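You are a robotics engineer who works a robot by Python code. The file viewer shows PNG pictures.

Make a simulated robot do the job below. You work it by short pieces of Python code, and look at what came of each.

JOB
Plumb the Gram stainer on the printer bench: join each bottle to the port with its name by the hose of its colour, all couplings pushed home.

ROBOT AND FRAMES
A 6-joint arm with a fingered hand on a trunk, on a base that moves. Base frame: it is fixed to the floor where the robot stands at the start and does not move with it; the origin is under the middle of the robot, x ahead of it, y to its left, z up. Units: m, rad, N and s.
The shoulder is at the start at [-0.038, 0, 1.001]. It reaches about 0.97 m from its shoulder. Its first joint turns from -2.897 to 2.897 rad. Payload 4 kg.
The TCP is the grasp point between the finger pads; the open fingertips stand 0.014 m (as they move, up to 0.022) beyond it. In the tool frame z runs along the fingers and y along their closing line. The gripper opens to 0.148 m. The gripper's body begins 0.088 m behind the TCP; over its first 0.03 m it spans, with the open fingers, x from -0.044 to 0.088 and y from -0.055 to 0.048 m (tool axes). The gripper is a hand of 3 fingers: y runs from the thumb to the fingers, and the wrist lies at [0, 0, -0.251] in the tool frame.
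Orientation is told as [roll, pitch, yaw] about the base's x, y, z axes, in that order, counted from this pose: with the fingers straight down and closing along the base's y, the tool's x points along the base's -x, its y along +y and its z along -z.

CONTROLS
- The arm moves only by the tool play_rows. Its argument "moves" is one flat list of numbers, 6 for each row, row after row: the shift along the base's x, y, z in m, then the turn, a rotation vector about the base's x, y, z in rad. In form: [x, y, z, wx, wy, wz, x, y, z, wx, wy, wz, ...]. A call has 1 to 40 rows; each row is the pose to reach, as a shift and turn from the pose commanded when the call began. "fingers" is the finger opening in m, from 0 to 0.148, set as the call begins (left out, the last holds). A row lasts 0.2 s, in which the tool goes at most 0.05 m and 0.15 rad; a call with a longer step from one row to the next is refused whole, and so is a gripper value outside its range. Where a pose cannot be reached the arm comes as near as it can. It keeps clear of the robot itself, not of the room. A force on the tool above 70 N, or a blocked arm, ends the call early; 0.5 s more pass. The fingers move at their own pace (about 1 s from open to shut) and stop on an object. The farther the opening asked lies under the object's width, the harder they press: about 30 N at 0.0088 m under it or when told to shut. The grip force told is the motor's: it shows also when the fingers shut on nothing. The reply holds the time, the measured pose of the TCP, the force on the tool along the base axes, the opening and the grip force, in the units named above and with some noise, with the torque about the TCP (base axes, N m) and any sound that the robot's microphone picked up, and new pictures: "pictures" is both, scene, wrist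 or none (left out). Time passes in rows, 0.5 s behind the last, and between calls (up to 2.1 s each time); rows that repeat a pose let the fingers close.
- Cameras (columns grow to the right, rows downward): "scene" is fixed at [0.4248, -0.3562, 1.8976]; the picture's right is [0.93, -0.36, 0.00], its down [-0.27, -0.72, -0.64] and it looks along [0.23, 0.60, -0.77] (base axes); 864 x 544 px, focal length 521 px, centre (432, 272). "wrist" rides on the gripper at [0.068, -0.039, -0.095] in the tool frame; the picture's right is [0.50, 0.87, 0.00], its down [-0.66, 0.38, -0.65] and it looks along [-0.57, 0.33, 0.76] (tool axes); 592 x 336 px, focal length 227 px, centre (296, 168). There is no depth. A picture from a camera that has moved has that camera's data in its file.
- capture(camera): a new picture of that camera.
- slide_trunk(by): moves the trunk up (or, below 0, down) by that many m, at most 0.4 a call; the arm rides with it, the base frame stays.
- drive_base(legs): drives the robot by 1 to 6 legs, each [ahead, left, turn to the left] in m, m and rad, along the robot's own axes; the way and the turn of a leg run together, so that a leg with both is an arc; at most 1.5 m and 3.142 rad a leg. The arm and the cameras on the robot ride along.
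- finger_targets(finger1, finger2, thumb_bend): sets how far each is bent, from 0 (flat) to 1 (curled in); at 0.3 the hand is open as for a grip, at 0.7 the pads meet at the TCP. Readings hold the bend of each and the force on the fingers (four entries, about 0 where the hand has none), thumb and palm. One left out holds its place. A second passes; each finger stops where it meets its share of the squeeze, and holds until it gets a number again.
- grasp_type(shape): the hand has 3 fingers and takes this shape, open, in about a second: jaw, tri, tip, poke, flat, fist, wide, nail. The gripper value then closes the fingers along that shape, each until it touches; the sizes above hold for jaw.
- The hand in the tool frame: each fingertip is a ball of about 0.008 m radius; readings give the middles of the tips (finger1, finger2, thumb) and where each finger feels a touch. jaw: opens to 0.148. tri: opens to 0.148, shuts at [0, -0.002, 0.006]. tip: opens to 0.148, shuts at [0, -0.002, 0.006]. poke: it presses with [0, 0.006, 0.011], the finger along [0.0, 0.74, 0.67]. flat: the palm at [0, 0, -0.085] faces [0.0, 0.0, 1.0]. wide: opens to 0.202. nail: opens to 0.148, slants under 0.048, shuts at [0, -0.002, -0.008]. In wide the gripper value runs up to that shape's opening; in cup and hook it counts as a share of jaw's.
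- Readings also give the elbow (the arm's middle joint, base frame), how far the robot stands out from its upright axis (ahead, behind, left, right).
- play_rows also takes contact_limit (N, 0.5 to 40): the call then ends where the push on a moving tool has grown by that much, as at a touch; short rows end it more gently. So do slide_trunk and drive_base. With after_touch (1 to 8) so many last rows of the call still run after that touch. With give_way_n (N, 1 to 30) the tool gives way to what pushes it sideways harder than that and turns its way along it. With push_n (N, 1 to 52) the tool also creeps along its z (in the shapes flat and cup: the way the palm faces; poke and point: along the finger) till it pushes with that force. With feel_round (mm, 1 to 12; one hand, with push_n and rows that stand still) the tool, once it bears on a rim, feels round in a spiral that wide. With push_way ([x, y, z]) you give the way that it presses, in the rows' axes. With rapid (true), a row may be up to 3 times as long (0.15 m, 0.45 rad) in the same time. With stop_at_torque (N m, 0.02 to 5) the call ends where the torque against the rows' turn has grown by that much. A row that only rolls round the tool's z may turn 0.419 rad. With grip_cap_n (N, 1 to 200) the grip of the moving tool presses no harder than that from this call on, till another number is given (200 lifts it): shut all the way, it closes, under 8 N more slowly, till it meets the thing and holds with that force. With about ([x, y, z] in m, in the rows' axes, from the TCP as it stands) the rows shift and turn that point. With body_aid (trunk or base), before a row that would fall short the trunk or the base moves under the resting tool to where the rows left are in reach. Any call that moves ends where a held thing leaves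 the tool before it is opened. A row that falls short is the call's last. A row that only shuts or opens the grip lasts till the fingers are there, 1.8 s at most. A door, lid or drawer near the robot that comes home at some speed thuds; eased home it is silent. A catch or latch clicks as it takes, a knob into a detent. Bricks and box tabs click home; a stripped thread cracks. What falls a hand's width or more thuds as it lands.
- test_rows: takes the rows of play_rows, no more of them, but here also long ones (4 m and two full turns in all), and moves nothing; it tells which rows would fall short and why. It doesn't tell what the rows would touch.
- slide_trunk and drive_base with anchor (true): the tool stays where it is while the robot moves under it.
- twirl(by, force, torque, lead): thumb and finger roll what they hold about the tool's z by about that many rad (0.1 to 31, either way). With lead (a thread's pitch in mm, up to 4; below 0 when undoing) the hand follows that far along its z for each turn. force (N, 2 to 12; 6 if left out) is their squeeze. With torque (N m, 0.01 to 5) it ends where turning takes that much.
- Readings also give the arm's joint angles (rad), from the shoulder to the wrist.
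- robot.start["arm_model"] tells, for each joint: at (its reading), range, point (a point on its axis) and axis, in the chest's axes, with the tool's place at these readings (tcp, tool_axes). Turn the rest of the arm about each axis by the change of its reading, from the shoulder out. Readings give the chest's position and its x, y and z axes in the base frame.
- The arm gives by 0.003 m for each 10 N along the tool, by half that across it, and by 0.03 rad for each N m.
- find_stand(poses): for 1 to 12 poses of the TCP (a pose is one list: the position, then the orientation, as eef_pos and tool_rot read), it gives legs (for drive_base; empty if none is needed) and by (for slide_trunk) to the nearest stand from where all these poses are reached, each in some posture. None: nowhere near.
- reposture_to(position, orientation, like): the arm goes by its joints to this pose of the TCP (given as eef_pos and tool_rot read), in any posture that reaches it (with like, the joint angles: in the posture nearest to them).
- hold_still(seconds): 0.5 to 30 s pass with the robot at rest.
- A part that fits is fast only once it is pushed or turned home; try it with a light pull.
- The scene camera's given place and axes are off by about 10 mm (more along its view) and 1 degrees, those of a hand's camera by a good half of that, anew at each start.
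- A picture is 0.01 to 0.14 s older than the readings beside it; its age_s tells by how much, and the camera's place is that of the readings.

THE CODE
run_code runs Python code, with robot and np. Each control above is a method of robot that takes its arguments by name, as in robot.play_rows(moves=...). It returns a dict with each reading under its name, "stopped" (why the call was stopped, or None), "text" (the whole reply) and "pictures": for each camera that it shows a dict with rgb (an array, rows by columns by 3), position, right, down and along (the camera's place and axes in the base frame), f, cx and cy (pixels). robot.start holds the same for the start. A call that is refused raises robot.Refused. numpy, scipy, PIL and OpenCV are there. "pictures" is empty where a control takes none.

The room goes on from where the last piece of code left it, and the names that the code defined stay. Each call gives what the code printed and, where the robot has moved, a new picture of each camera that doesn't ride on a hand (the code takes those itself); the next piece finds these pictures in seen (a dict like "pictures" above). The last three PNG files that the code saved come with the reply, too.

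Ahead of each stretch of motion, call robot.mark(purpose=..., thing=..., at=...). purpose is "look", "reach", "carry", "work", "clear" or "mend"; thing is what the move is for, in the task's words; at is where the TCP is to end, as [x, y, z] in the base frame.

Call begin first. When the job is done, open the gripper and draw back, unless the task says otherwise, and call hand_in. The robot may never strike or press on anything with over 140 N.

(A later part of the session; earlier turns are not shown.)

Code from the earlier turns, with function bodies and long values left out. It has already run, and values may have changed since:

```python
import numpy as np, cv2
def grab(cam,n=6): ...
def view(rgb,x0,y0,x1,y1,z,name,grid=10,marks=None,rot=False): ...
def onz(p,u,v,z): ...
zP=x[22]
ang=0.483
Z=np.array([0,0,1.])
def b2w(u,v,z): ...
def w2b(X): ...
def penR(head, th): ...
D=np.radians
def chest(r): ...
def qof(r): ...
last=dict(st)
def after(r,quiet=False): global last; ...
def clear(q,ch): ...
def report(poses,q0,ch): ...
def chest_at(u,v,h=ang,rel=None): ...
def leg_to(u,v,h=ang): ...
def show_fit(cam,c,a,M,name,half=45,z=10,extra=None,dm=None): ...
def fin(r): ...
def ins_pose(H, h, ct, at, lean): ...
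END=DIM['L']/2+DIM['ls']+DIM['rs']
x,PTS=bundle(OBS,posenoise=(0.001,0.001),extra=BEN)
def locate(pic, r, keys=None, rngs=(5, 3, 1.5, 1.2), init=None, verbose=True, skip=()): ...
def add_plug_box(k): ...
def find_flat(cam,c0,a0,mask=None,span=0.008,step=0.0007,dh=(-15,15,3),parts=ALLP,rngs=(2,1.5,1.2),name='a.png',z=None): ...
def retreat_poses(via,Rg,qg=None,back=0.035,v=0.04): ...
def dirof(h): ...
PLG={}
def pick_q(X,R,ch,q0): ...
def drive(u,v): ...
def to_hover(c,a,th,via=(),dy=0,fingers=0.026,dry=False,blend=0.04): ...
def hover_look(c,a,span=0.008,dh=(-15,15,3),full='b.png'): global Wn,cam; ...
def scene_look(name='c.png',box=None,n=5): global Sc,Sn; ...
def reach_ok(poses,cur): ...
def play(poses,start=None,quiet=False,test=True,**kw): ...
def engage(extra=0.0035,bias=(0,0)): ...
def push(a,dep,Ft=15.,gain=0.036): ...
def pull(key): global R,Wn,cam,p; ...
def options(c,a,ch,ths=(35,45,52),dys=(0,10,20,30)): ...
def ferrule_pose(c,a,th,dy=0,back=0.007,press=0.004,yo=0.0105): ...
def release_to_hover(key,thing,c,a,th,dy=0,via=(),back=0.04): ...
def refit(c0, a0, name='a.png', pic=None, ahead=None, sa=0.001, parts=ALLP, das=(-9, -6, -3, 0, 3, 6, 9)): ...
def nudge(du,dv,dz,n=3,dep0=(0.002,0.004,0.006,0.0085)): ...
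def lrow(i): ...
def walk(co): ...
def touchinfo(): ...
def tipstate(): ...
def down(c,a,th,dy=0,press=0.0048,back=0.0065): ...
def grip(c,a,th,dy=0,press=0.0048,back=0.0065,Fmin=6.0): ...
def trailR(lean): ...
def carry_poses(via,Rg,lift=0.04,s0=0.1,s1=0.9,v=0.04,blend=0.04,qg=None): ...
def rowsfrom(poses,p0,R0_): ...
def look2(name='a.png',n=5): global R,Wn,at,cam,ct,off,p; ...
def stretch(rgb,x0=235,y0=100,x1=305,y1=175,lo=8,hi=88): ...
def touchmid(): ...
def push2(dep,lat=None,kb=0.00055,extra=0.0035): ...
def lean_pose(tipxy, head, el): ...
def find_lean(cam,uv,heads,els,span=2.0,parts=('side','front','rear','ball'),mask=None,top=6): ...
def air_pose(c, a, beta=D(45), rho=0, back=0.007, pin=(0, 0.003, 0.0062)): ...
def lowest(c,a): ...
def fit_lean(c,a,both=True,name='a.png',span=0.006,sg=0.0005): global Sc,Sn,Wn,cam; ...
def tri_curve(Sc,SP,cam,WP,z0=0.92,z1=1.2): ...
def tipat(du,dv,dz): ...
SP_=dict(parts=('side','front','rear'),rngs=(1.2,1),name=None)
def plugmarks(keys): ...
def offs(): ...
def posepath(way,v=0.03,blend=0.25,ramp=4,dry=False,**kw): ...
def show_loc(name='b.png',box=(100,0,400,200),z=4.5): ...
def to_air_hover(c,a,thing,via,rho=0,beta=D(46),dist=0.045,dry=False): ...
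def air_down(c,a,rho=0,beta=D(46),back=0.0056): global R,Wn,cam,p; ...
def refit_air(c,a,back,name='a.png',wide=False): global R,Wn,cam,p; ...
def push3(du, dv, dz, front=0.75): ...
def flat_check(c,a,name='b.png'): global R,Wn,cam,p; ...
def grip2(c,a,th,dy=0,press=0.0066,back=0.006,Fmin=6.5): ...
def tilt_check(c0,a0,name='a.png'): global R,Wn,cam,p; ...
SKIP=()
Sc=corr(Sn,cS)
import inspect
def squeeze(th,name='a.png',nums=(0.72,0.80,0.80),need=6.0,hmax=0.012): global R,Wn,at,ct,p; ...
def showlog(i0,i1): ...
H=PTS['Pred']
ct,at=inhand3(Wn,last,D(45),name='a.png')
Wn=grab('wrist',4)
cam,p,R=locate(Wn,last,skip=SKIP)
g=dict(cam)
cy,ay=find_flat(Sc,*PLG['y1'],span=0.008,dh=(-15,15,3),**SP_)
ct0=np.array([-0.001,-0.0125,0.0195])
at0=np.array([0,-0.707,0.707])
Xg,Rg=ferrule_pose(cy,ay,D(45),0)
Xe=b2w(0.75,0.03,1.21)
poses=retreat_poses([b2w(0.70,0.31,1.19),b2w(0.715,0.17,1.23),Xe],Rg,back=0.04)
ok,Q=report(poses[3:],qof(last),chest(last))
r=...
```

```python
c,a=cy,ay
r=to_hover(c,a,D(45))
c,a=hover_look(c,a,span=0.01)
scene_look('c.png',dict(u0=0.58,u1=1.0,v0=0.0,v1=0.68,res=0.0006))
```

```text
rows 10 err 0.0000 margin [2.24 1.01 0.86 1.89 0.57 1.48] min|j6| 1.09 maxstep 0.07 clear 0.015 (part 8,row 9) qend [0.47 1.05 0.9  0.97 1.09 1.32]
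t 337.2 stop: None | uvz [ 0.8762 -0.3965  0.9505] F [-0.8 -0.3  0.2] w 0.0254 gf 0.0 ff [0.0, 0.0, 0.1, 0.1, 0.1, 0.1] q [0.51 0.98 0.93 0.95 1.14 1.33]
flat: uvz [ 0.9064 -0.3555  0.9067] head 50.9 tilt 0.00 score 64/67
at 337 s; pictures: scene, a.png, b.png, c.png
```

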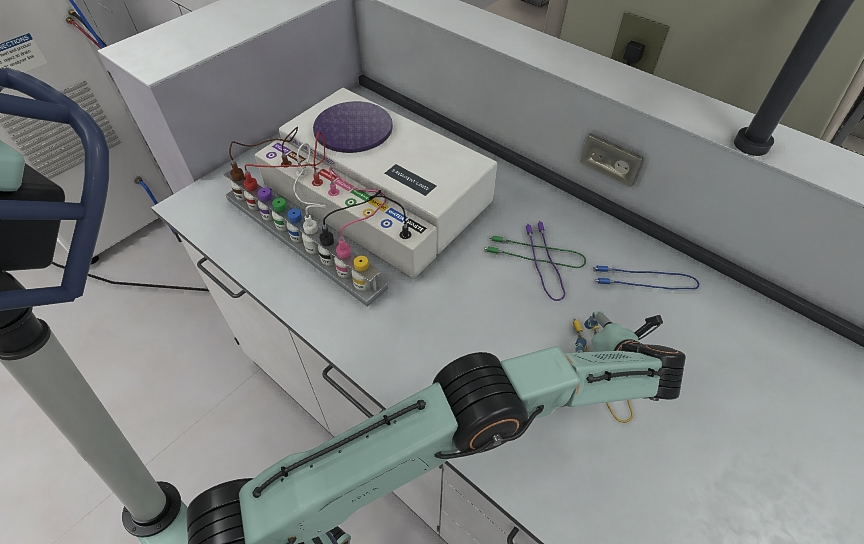

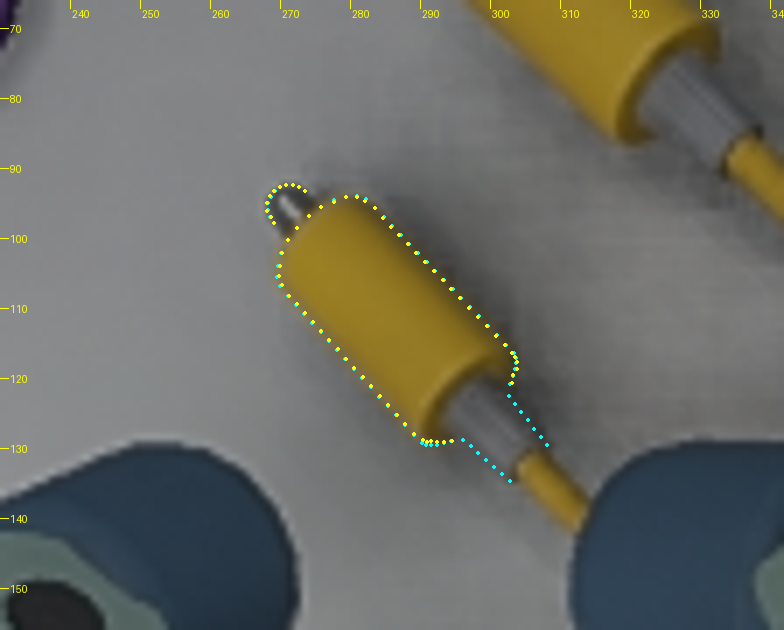

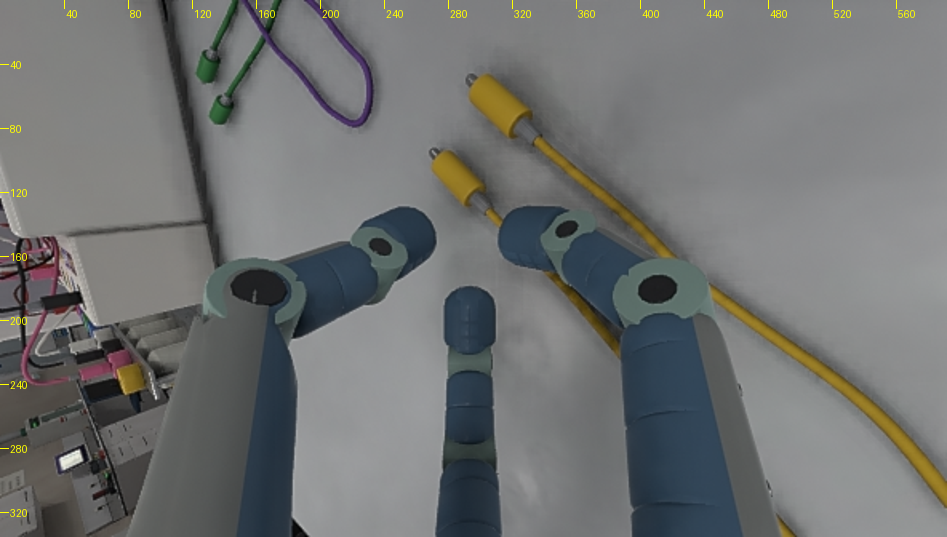

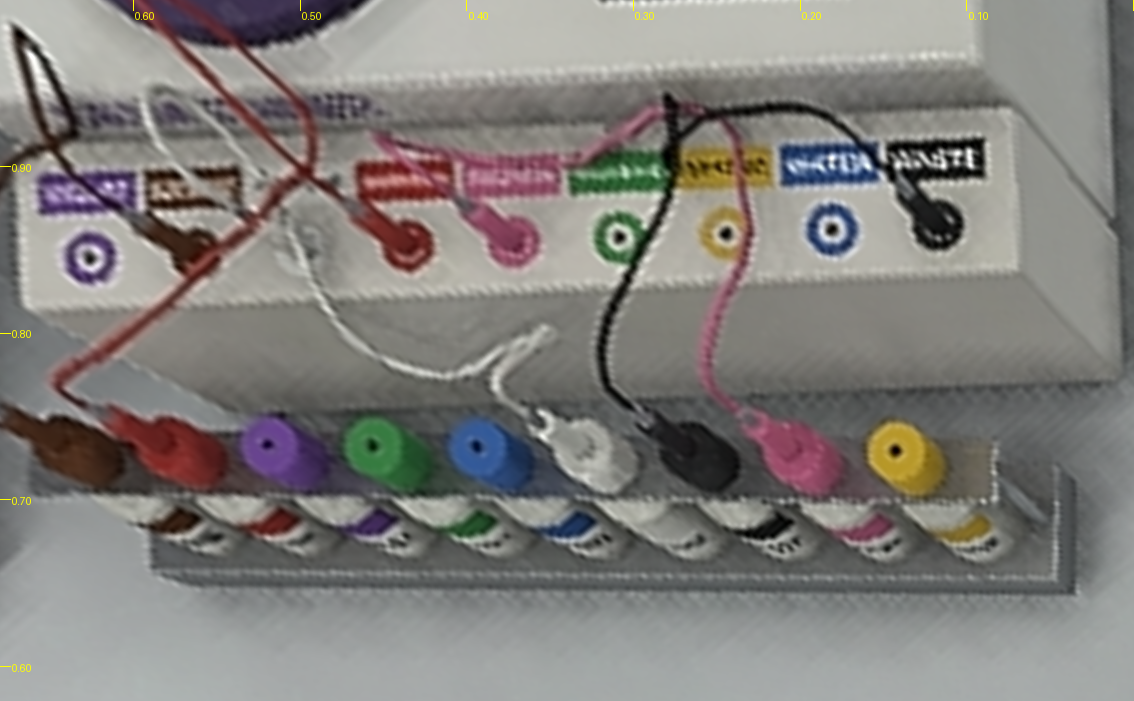

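```python
ok=grip2(c,a,D(45),0,press=0.0067,back=0.006);print(ok)
```

```text
t 338.7 stop: None | uvz [ 0.8924 -0.375   0.9172] F [-1.4 -1.9  7.5] w 0.0254 gf 0.1 ff [3.5, 3.9, 0.0, 0.1, 0.0, 0.0] q [0.46 1.05 0.9  0.97 1.09 1.33]
   > touch: [[0.0158, 0.0126, 0.013], [-0.0168, 0.0115, 0.0125], -]
 bend [0.65, 0.64, 0.63] tips [[0.0165, 0.0087, 0.0045], [-0.0182, 0.008, 0.0055], [0.0003, -0.0219, 0.006]] h [0.0079 0.0077 0.0284] touch [[0.0158, 0.0126, 0.013], [-0.0168, 0.0115, 0.0125], None]
flat: uvz [ 0.9064 -0.3569  0.9067] head 51.1 tilt -0.00 score 57/67
  shoulder ahead of tips 12.8 mm, lateral -0.3 mm
t 339.6 stop: None | uvz [ 0.893  -0.3739  0.9164] F [-0.7 -1.   7.2] w 0.013 gf 3.5 ff [3.8, 3.9, 0.1, 0.0, 0.0, 0.0] q [0.46 1.05 0.9  0.97 1.09 1.33]
   > touch: [[0.0085, 0.0079, 0.0166], [-0.0068, 0.0077, 0.0173], -]
 bend [0.67, 0.67, 0.63] tips [[0.0111, 0.004, 0.0085], [-0.0096, 0.004, 0.0079], [-0.0001, -0.021, 0.0057]] h [0.0076 0.008  0.0273] touch [[0.0085, 0.0079, 0.0166], [-0.0068, 0.0077, 0.0173], None]
t 340.6 stop: None | uvz [ 0.8931 -0.3737  0.9125] F [ 0.8 -0.1  0.6] w 0.0095 gf 4.2 ff [4.6, 4.7, 0.0, 0.0, 0.1, 0.0] q [0.46 1.05 0.9  0.97 1.09 1.32]
   > touch: [[0.003, 0.0019, 0.0068], [-0.003, 0.0022, 0.0069], -]
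 bend [0.7, 0.7, 0.63] tips [[0.0091, 0.001, 0.0053], [-0.0089, 0.0021, 0.0067], [-0.0001, -0.021, 0.0057]] h [0.008  0.0063 0.0233] touch [[0.003, 0.0019, 0.0068], [-0.003, 0.0022, 0.0069], None]
t 341.5 stop: None | uvz [ 0.8929 -0.3738  0.9126] F [-0.2 -0.2  0.4] w 0.0083 gf 7.1 ff [6.8, 6.7, 0.0, 0.0, 0.0, 0.0] q [0.46 1.05 0.9  0.97 1.09 1.32]
   > touch: [[0.0033, 0.0013, 0.0061], [-0.0031, 0.0012, 0.0065], -]
 bend [0.7, 0.71, 0.63] tips [[0.0088, 0.0001, 0.0052], [-0.0072, -0.0003, 0.0045], [-0.0001, -0.021, 0.0057]] h [0.0088 0.0096 0.0234] touch [[0.0033, 0.0013, 0.0061], [-0.0031, 0.0012, 0.0065], None]
in hand c [-0.0003 -0.0136  0.0198] a [-0.0274 -0.6991  0.7145] angle 44.4 rear ahead of tips 0.0076 axis off [-0.0006  0.0006  0.0006] edges 42.0 end [-0.0009 -0.0289  0.0355]
  touch offset e 2.0 s 0.1 ff [6.8, 6.7]
True
at 342 s; pictures: scene, b.png, a.png
```

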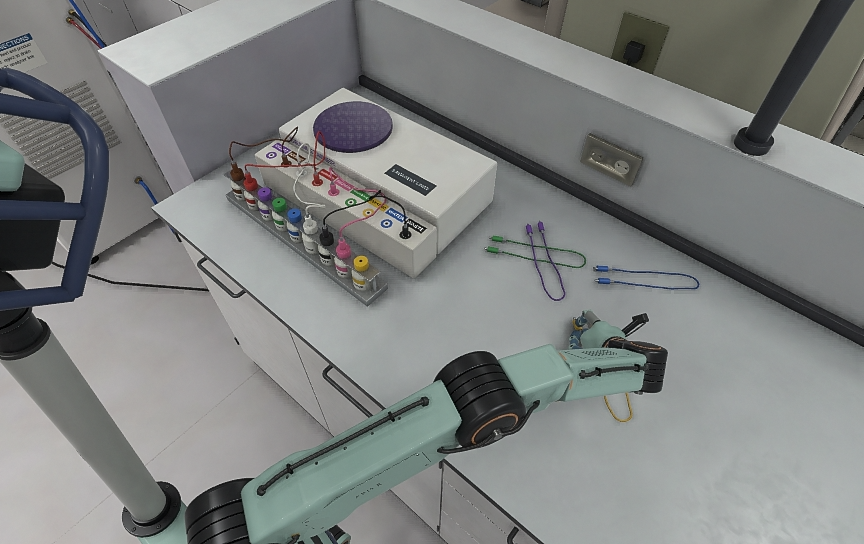

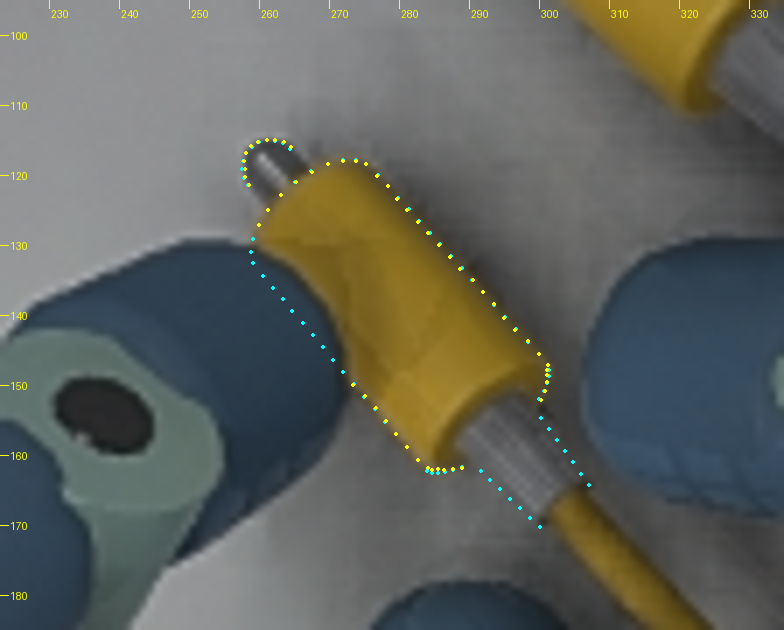

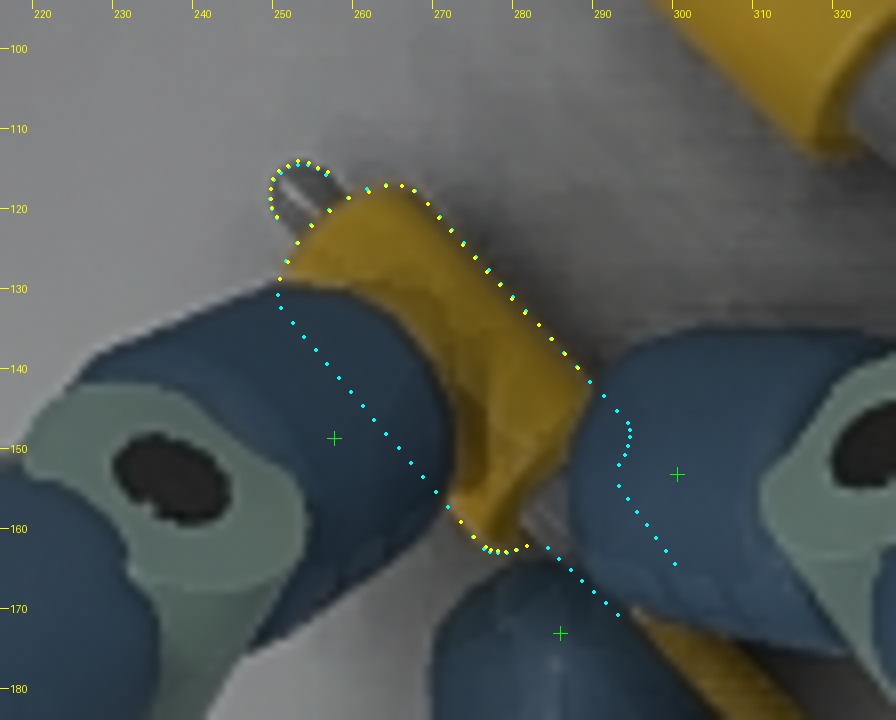

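```python
H=PTS['Cyellow'];Xi,Ri=ins_pose(H,0.018,ct,at,D(184))
via=[b2w(0.83,-0.31,1.02),b2w(0.71,-0.13,1.10),b2w(0.655,0.04,1.115),Xi+0.03*Z,Xi]
poses,cur=carry_poses(via,Ri,lift=0.04,s0=0.05,s1=0.88,v=0.036,blend=0.05);ok,Q=report(poses[1:],qof(last),chest(last));print(ok,reach_ok(poses,cur))
if ok:
    robot.mark(purpose='carry',thing='yellow coupling to the cap of the yellow bottle',at=Xi.tolist())
    r=play(poses,start=cur);fin(r);offs()
    look2();view(Wn['rgb'],0,0,592,336,1.6,'b.png',grid=40)
```

```text
rows 26 err 0.0000 margin [2.13 1.05 0.48 1.49 0.89 1.18] min|j6| 0.53 maxstep 0.12 clear 0.038 (part 8,row 0) qend [-0.73  0.24  1.99 -1.37  0.53  1.82]
True True
t 347.3 stop: None | uvz [0.6774 0.0805 1.0649] F [-0.6  1.2 -0.1] w 0.0083 gf 6.3 ff [6.7, 6.3, 0.1, 0.1, 0.1, 0.1] q [-0.73  0.24  1.99 -1.36  0.53  1.81]
   > touch: [[0.0027, 0.0002, 0.0055], [-0.0035, 0.0006, 0.0066], -]
 bend [0.7, 0.71, 0.63] tips [[0.0088, 0.0001, 0.0052], [-0.008, 0.0002, 0.004], [-0.0001, -0.021, 0.0057]] h [0.1615 0.162  0.1461] touch [[0.0027, 0.0002, 0.0055], [-0.0035, 0.0006, 0.0066], None]
  touch offset e 1.2 s 0.8 ff [6.7, 6.3]
locate: shift [ 0.4 -0.2 -0.3] rot [ 0.5  0.7 -1.4] edges 160 med err 0.15
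in hand c [-0.0002 -0.0147  0.019 ] a [-0.0048 -0.7721  0.6355] angle 50.5 rear ahead of tips 0.0081 pivot moved [-0.3  0.3  0.8] score 29.6
end-H [-3.16  0.34 17.53] axis [-0.108  0.016 -0.994]
at 348 s; pictures: scene, a.png, b.png
```

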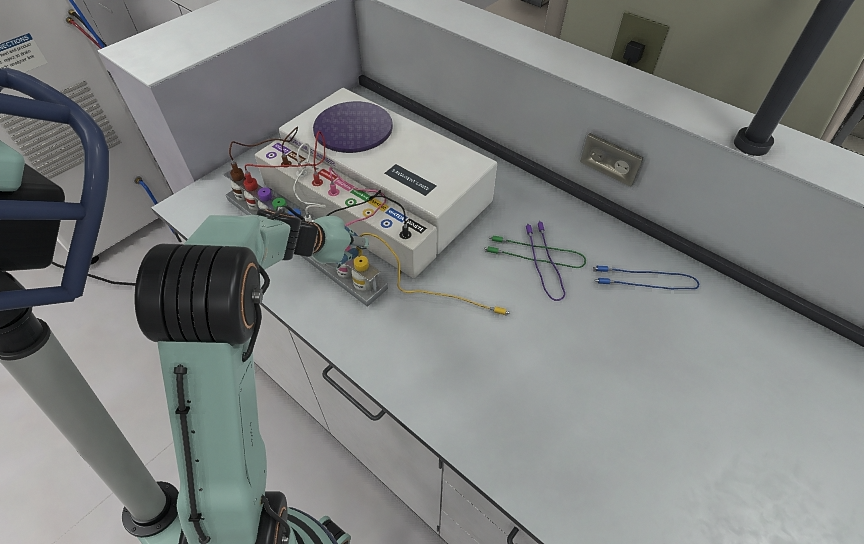

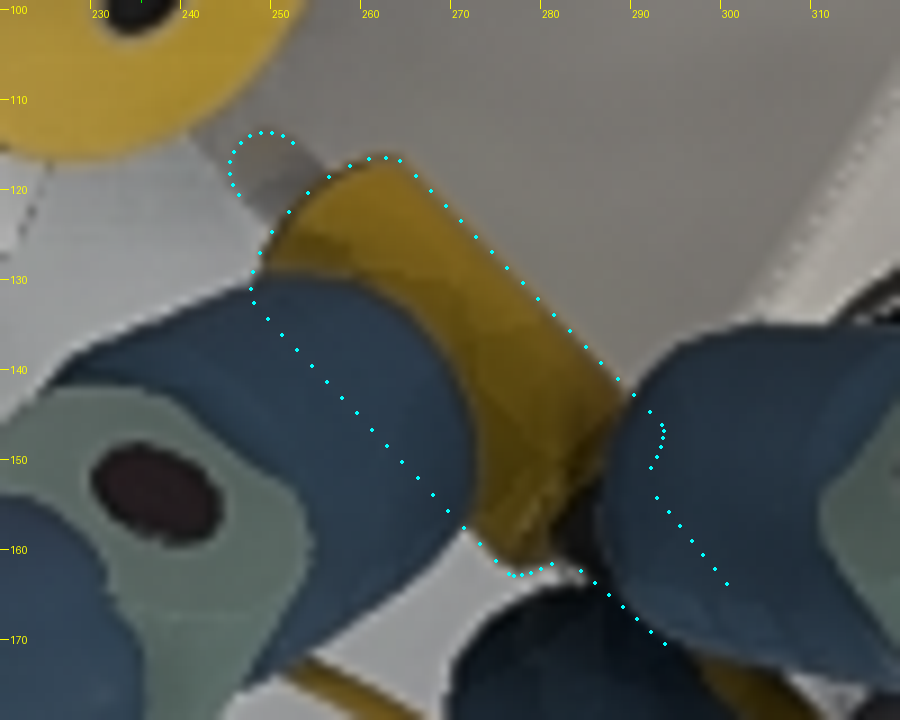

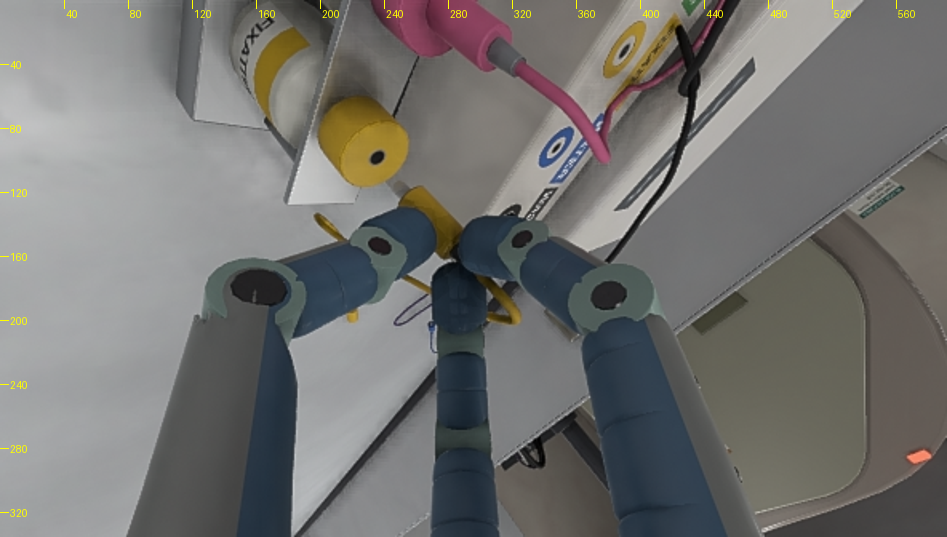

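```python
robot.mark(purpose='work',thing='push the yellow coupling home in the FIXATIVE bottle',at=(p-0.03*Z).tolist())
c,a=engage(); touchinfo(); offs()
```

```text
t 349.3 stop: None | uvz [0.6754 0.0814 1.0432] F [ 0.4 -1.4  4.5] w 0.0095 gf 7.1 ff [7.4, 7.0, 0.1, 0.0, 0.0, 0.0] q [-0.75  0.29  2.07 -1.72  0.61  2.18]
   > touch: [[0.0032, 0.0018, 0.0057], [-0.0035, 0.0021, 0.0073], -]
 bend [0.7, 0.71, 0.63] tips [[0.0093, 0.0019, 0.0049], [-0.0081, 0.0005, 0.0048], [-0.0001, -0.021, 0.0057]] h [0.1416 0.1405 0.1234] touch [[0.0032, 0.0018, 0.0057], [-0.0035, 0.0021, 0.0073], None]
locate: shift [ 1.5 -0.9 -0.2] rot [ 0.4  0.3 -1.3] edges 147 med err 0.13
in socket: end-H [ 0.24 -0.15 -2.6 ] axis [-0.023 -0.005 -1.   ] by tips [ 0.001 -0.009 -1.   ] tips height 0.0396 score 24.6
  tips [-0.   0.4 39.6] touch [ 1.8 -0.3 39.1] F [ 0.4 -1.4  4.5] torque about hole [0.099 0.037 0.016]
  touch offset e 1.7 s 0.6 ff [7.4, 7.0]
at 349 s; pictures: scene, a.png
```

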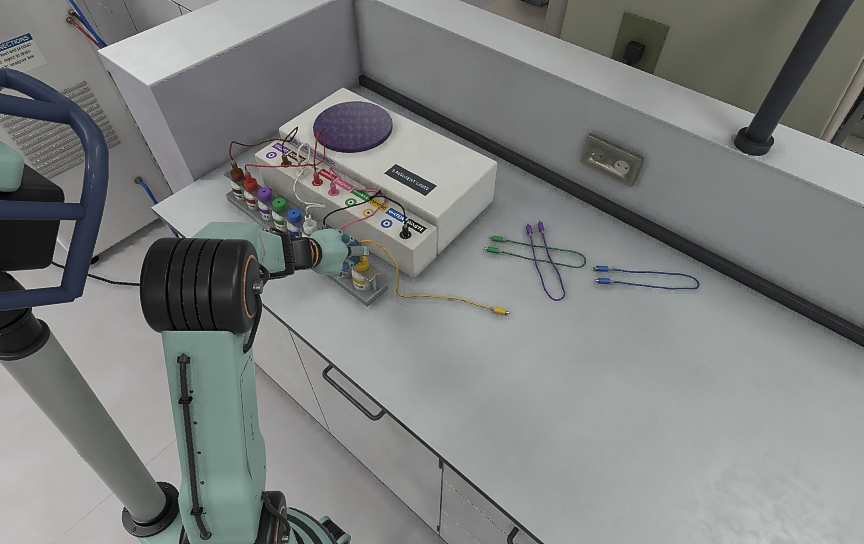

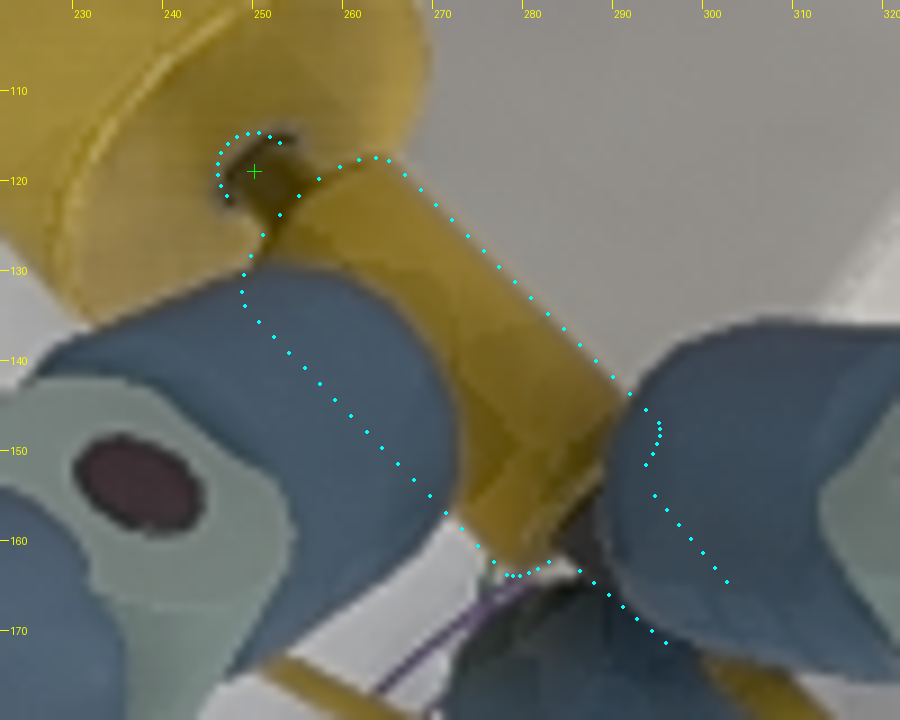

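```python
s,c,a=push3(-5.0,0.9,-17,front=0.8);offs();print(s)
```

```text
t 350.8 stop: None | uvz [0.6703 0.0825 1.0306] F [-0.5 -0.9 14.4] w 0.0137 gf 10.9 ff [9.7, 11.0, 0.0, 0.0, 0.1, 0.0] q [-0.76  0.31  2.09 -1.79  0.62  2.27]
   > touch: [[0.0049, 0.0073, 0.0099], [-0.0039, 0.0064, 0.0111], -]
   > heard: snap
 bend [0.69, 0.69, 0.63] tips [[0.0084, 0.0067, 0.0054], [-0.0074, 0.0061, 0.0059], [-0.0001, -0.021, 0.0057]] h [0.1325 0.1316 0.1107] touch [[0.0049, 0.0073, 0.0099], [-0.0039, 0.0064, 0.0111], None]
locate: shift [ 0.6 -1.4 -0.4] rot [-0.1 -0.7 -2.2] edges 130 med err 0.16
in socket: end-H [ 0.61 -0.3  -9.96] axis [ 0.016 -0.039 -0.999] by tips [ 0.062 -0.033 -0.997] tips height 0.0303 score 24.3
  tips [-2.   1.1 30.3] touch [ 2.   1.3 27.6] F [-0.5 -0.9 14.4] torque about hole [ 0.048 -0.02  -0.011]
  touch offset e 3.7 s 3.1 ff [9.7, 11.0]
True
at 351 s; pictures: scene, a.png
```

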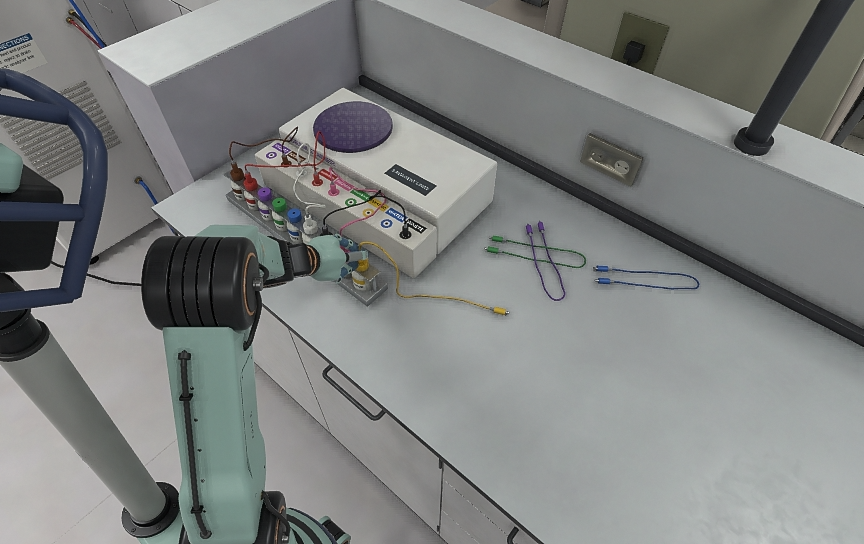

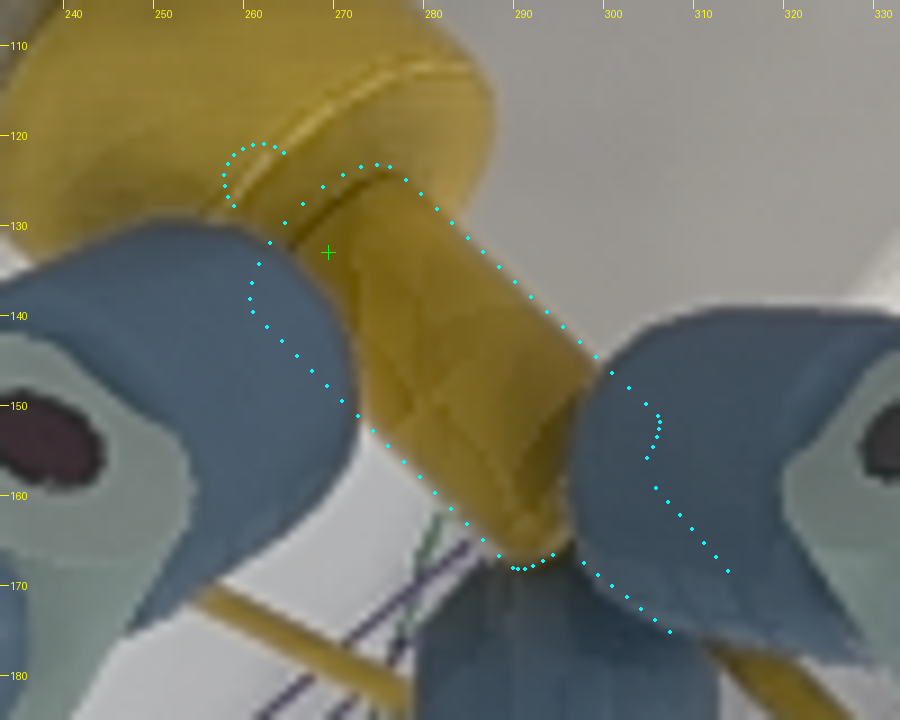

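```python
pull('Cyellow');offs()
scene_look('c.png',dict(u0=0.6,u1=1.15,v0=-0.42,v1=0.2,res=0.0006))
c0=onz(Sc,499.5,311,zP);print(w2b(c0))
c,a=find_flat(Sc,c0,dirof(-55),span=0.008,dh=(-25,25,3),name='b.png',**{k:v for k,v in SP_.items() if k!='name'})
options(c,a,chest(last),ths=(45,),dys=(0,10))
```

```text
t 351.9 stop: None | uvz [0.6741 0.0799 1.039 ] F [ 0.3 -0.1 -2.1] w 0.0075 gf 5.2 ff [4.8, 6.0, 0.0, 0.0, 0.0, 0.0] q [-0.76  0.3   2.08 -1.74  0.61  2.21]
   > touch: [[0.0032, 0.0014, 0.0074], [-0.0021, 0.0026, 0.0093], -]
 bend [0.71, 0.72, 0.63] tips [[0.007, 0.0001, 0.0039], [-0.0072, -0.0002, 0.0039], [-0.0001, -0.021, 0.0057]] h [0.1366 0.1363 0.1191] touch [[0.0032, 0.0014, 0.0074], [-0.0021, 0.0026, 0.0093], None]
locate: shift [ 0.2  1.5 -1.6] rot [ 0.2 -0.4 -0.8] edges 127 med err 0.16
  touch offset e 4.6 s 1.7 ff [4.8, 6.0]
[ 0.829  -0.2024  0.9068]
flat: uvz [ 0.8296 -0.2026  0.9068] head -67.2 tilt 0.00 score 52/56
45 0 (array([-0.31,  0.84,  1.32, -1.  ,  1.06, -1.03]), array([0.015, 8.   ])) [0.031 7.   ]
45 10 (array([-0.31,  0.77,  1.47, -1.13,  0.91, -1.03]), array([0.015, 8.   ])) [0.046 5.   ]
at 352 s; pictures: scene, a.png, c.png, b.png
```

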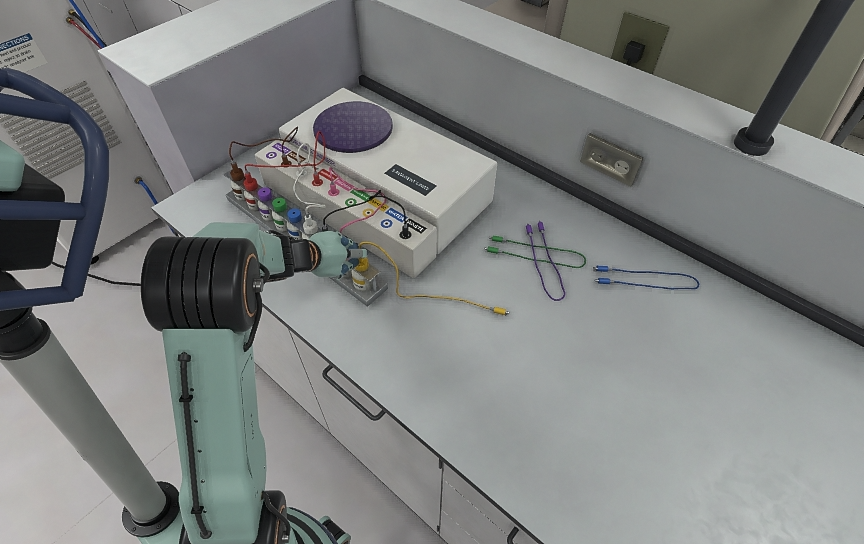

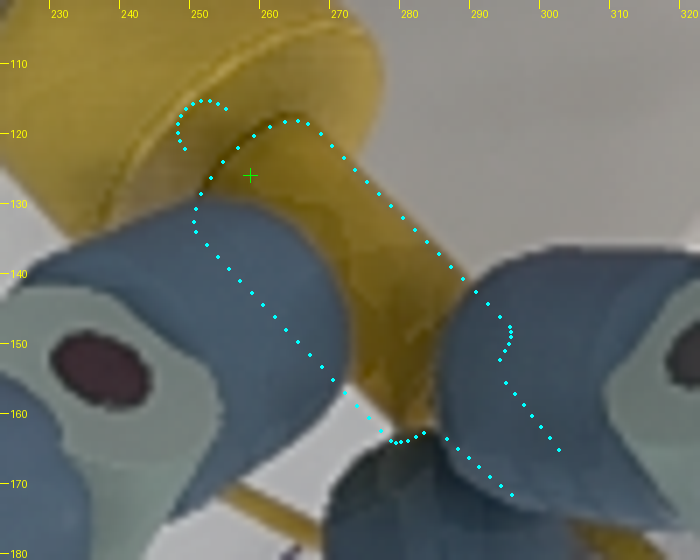

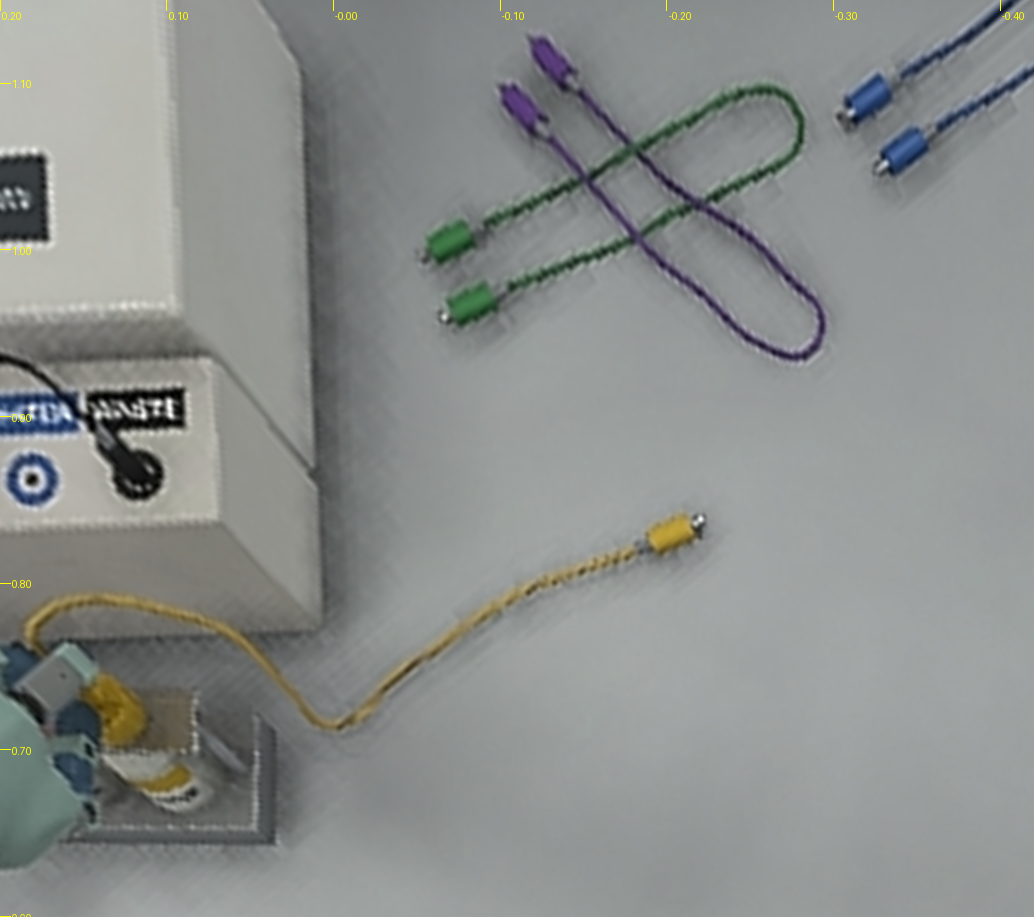

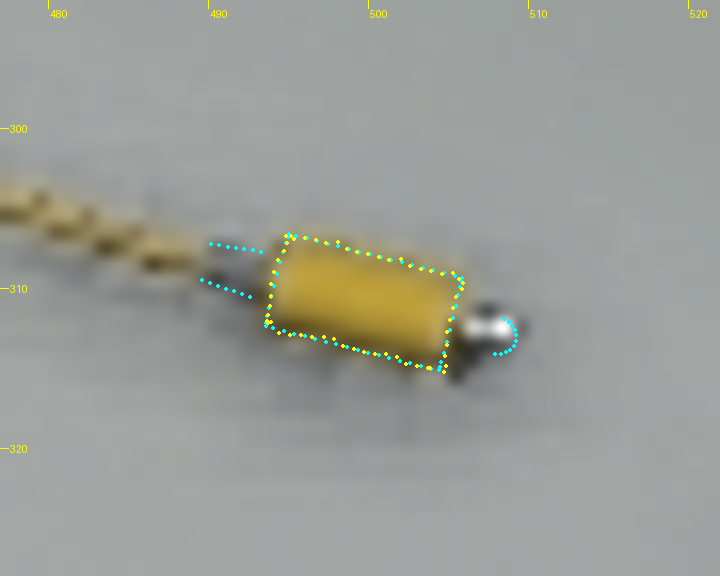

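```python
r=release_to_hover('Pyellow','free coupling of the yellow hose',c,a,D(45),dy=D(5),via=[b2w(0.635,0.03,1.13),b2w(0.73,-0.10,1.09)])
c,a=hover_look(c,a,span=0.01)
```

```text
rows 24 err 0.0000 margin [2.03 1.25 0.38 1.25 0.97 0.89] min|j6| 0.66 maxstep 0.18 clear 0.015 (part 8,row 23) qend [-0.31  0.81  1.4  -1.06  0.98 -1.03]
t 357.6 stop: None | uvz [ 0.8064 -0.1563  0.9509] F [-0.3 -0.8  0.5] w 0.0262 gf 0.2 ff [0.0, 0.1, 0.0, 0.0, 0.0, 0.1] q [-0.36  0.74  1.43 -1.02  1.04 -1.06]
flat: uvz [ 0.8309 -0.1966  0.9066] head -65.9 tilt -0.01 score 64/67
at 358 s; pictures: scene, a.png, b.png
```

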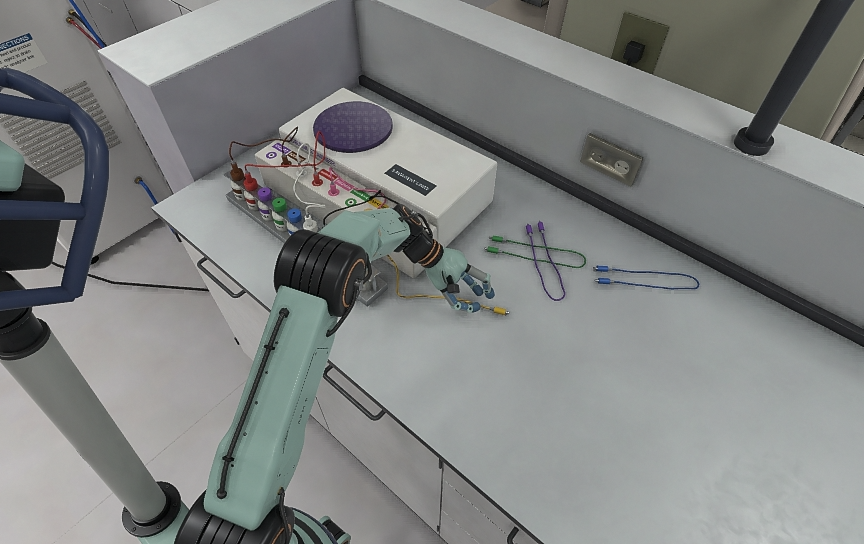

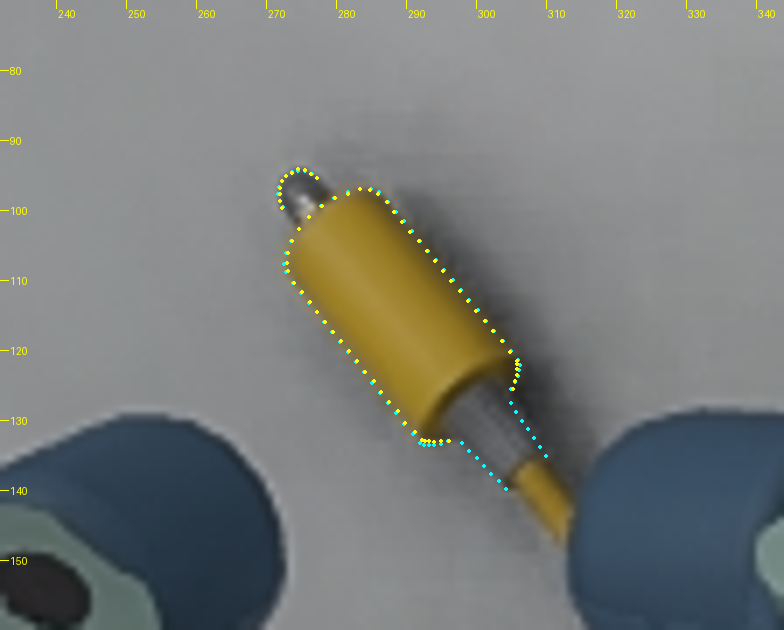

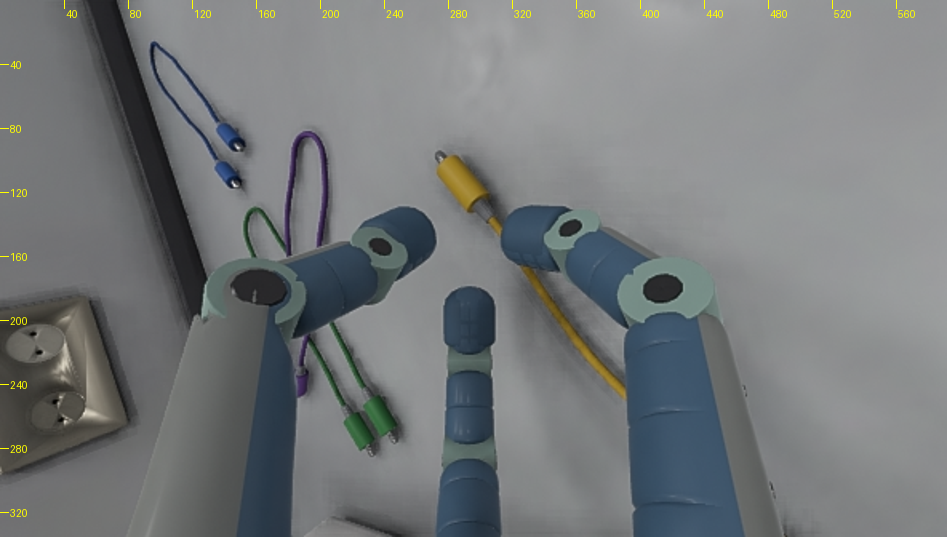

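```python
ok=grip2(c,a,D(45),D(3),press=0.0068,back=0.006);print(ok)
```

```text
t 359.1 stop: None | uvz [ 0.8231 -0.1759  0.9172] F [-1.6  2.3  7.4] w 0.0257 gf 0.1 ff [3.5, 3.4, 0.1, 0.0, 0.0, 0.0] q [-0.32  0.82  1.37 -1.05  1.01 -1.03]
   > touch: [[0.0176, 0.0132, 0.0121], [-0.0159, 0.0125, 0.0132], -]
 bend [0.64, 0.64, 0.63] tips [[0.0184, 0.0081, 0.0052], [-0.0178, 0.0086, 0.0043], [-0.0004, -0.021, 0.0065]] h [0.0077 0.008  0.0275] touch [[0.0176, 0.0132, 0.0121], [-0.0159, 0.0125, 0.0132], None]
flat: uvz [ 0.8322 -0.1966  0.9066] head -65.6 tilt -0.00 score 57/67
  shoulder ahead of tips 12.6 mm, lateral 0.1 mm
t 360.0 stop: None | uvz [ 0.8233 -0.1763  0.9172] F [-0.   1.9  7.2] w 0.0126 gf 4.0 ff [3.7, 3.3, 0.0, 0.0, 0.0, 0.0] q [-0.32  0.82  1.37 -1.05  1.01 -1.03]
   > touch: [[0.0081, 0.008, 0.0177], [-0.0075, 0.0084, 0.0177], -]
 bend [0.67, 0.67, 0.63] tips [[0.0112, 0.0042, 0.0085], [-0.0116, 0.0039, 0.0079], [0.0001, -0.0209, 0.0061]] h [0.0083 0.0089 0.0278] touch [[0.0081, 0.008, 0.0177], [-0.0075, 0.0084, 0.0177], None]
t 360.9 stop: None | uvz [ 0.8231 -0.1774  0.9142] F [ 0.2 -0.2 -0.1] w 0.01 gf 3.7 ff [3.9, 3.6, 0.0, 0.0, 0.0, 0.0] q [-0.32  0.82  1.37 -1.05  1.   -1.03]
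   > touch: [[0.0027, 0.0034, 0.0082], [-0.0032, 0.0035, 0.0077], -]
 bend [0.69, 0.69, 0.63] tips [[0.0098, 0.002, 0.0053], [-0.0088, 0.0023, 0.0062], [0.0001, -0.0209, 0.0061]] h [0.0091 0.0082 0.0248] touch [[0.0027, 0.0034, 0.0082], [-0.0032, 0.0035, 0.0077], None]
t 361.8 stop: None | uvz [ 0.823  -0.1773  0.9143] F [0.2 0.4 0.5] w 0.008 gf 6.4 ff [6.7, 6.6, 0.0, 0.1, 0.0, 0.0] q [-0.32  0.82  1.37 -1.05  1.   -1.03]
   > touch: [[0.0037, 0.0013, 0.0073], [-0.0024, 0.0012, 0.0064], -]
 bend [0.7, 0.71, 0.63] tips [[0.0087, -0.0001, 0.0045], [-0.0073, 0.0002, 0.0053], [0.0001, -0.0209, 0.0061]] h [0.0112 0.0104 0.0249] touch [[0.0037, 0.0013, 0.0073], [-0.0024, 0.0012, 0.0064], None]
in hand c [ 0.0007 -0.0128  0.0184] a [ 0.0081 -0.6992  0.7149] angle 44.4 rear ahead of tips 0.0061 axis off [-0.0002  0.0002  0.0002] edges 39.0 end [ 0.0008 -0.0282  0.0341]
  touch offset e 2.2 s 0.5 ff [6.7, 6.6]
True
at 362 s; pictures: scene, b.png, a.png
```

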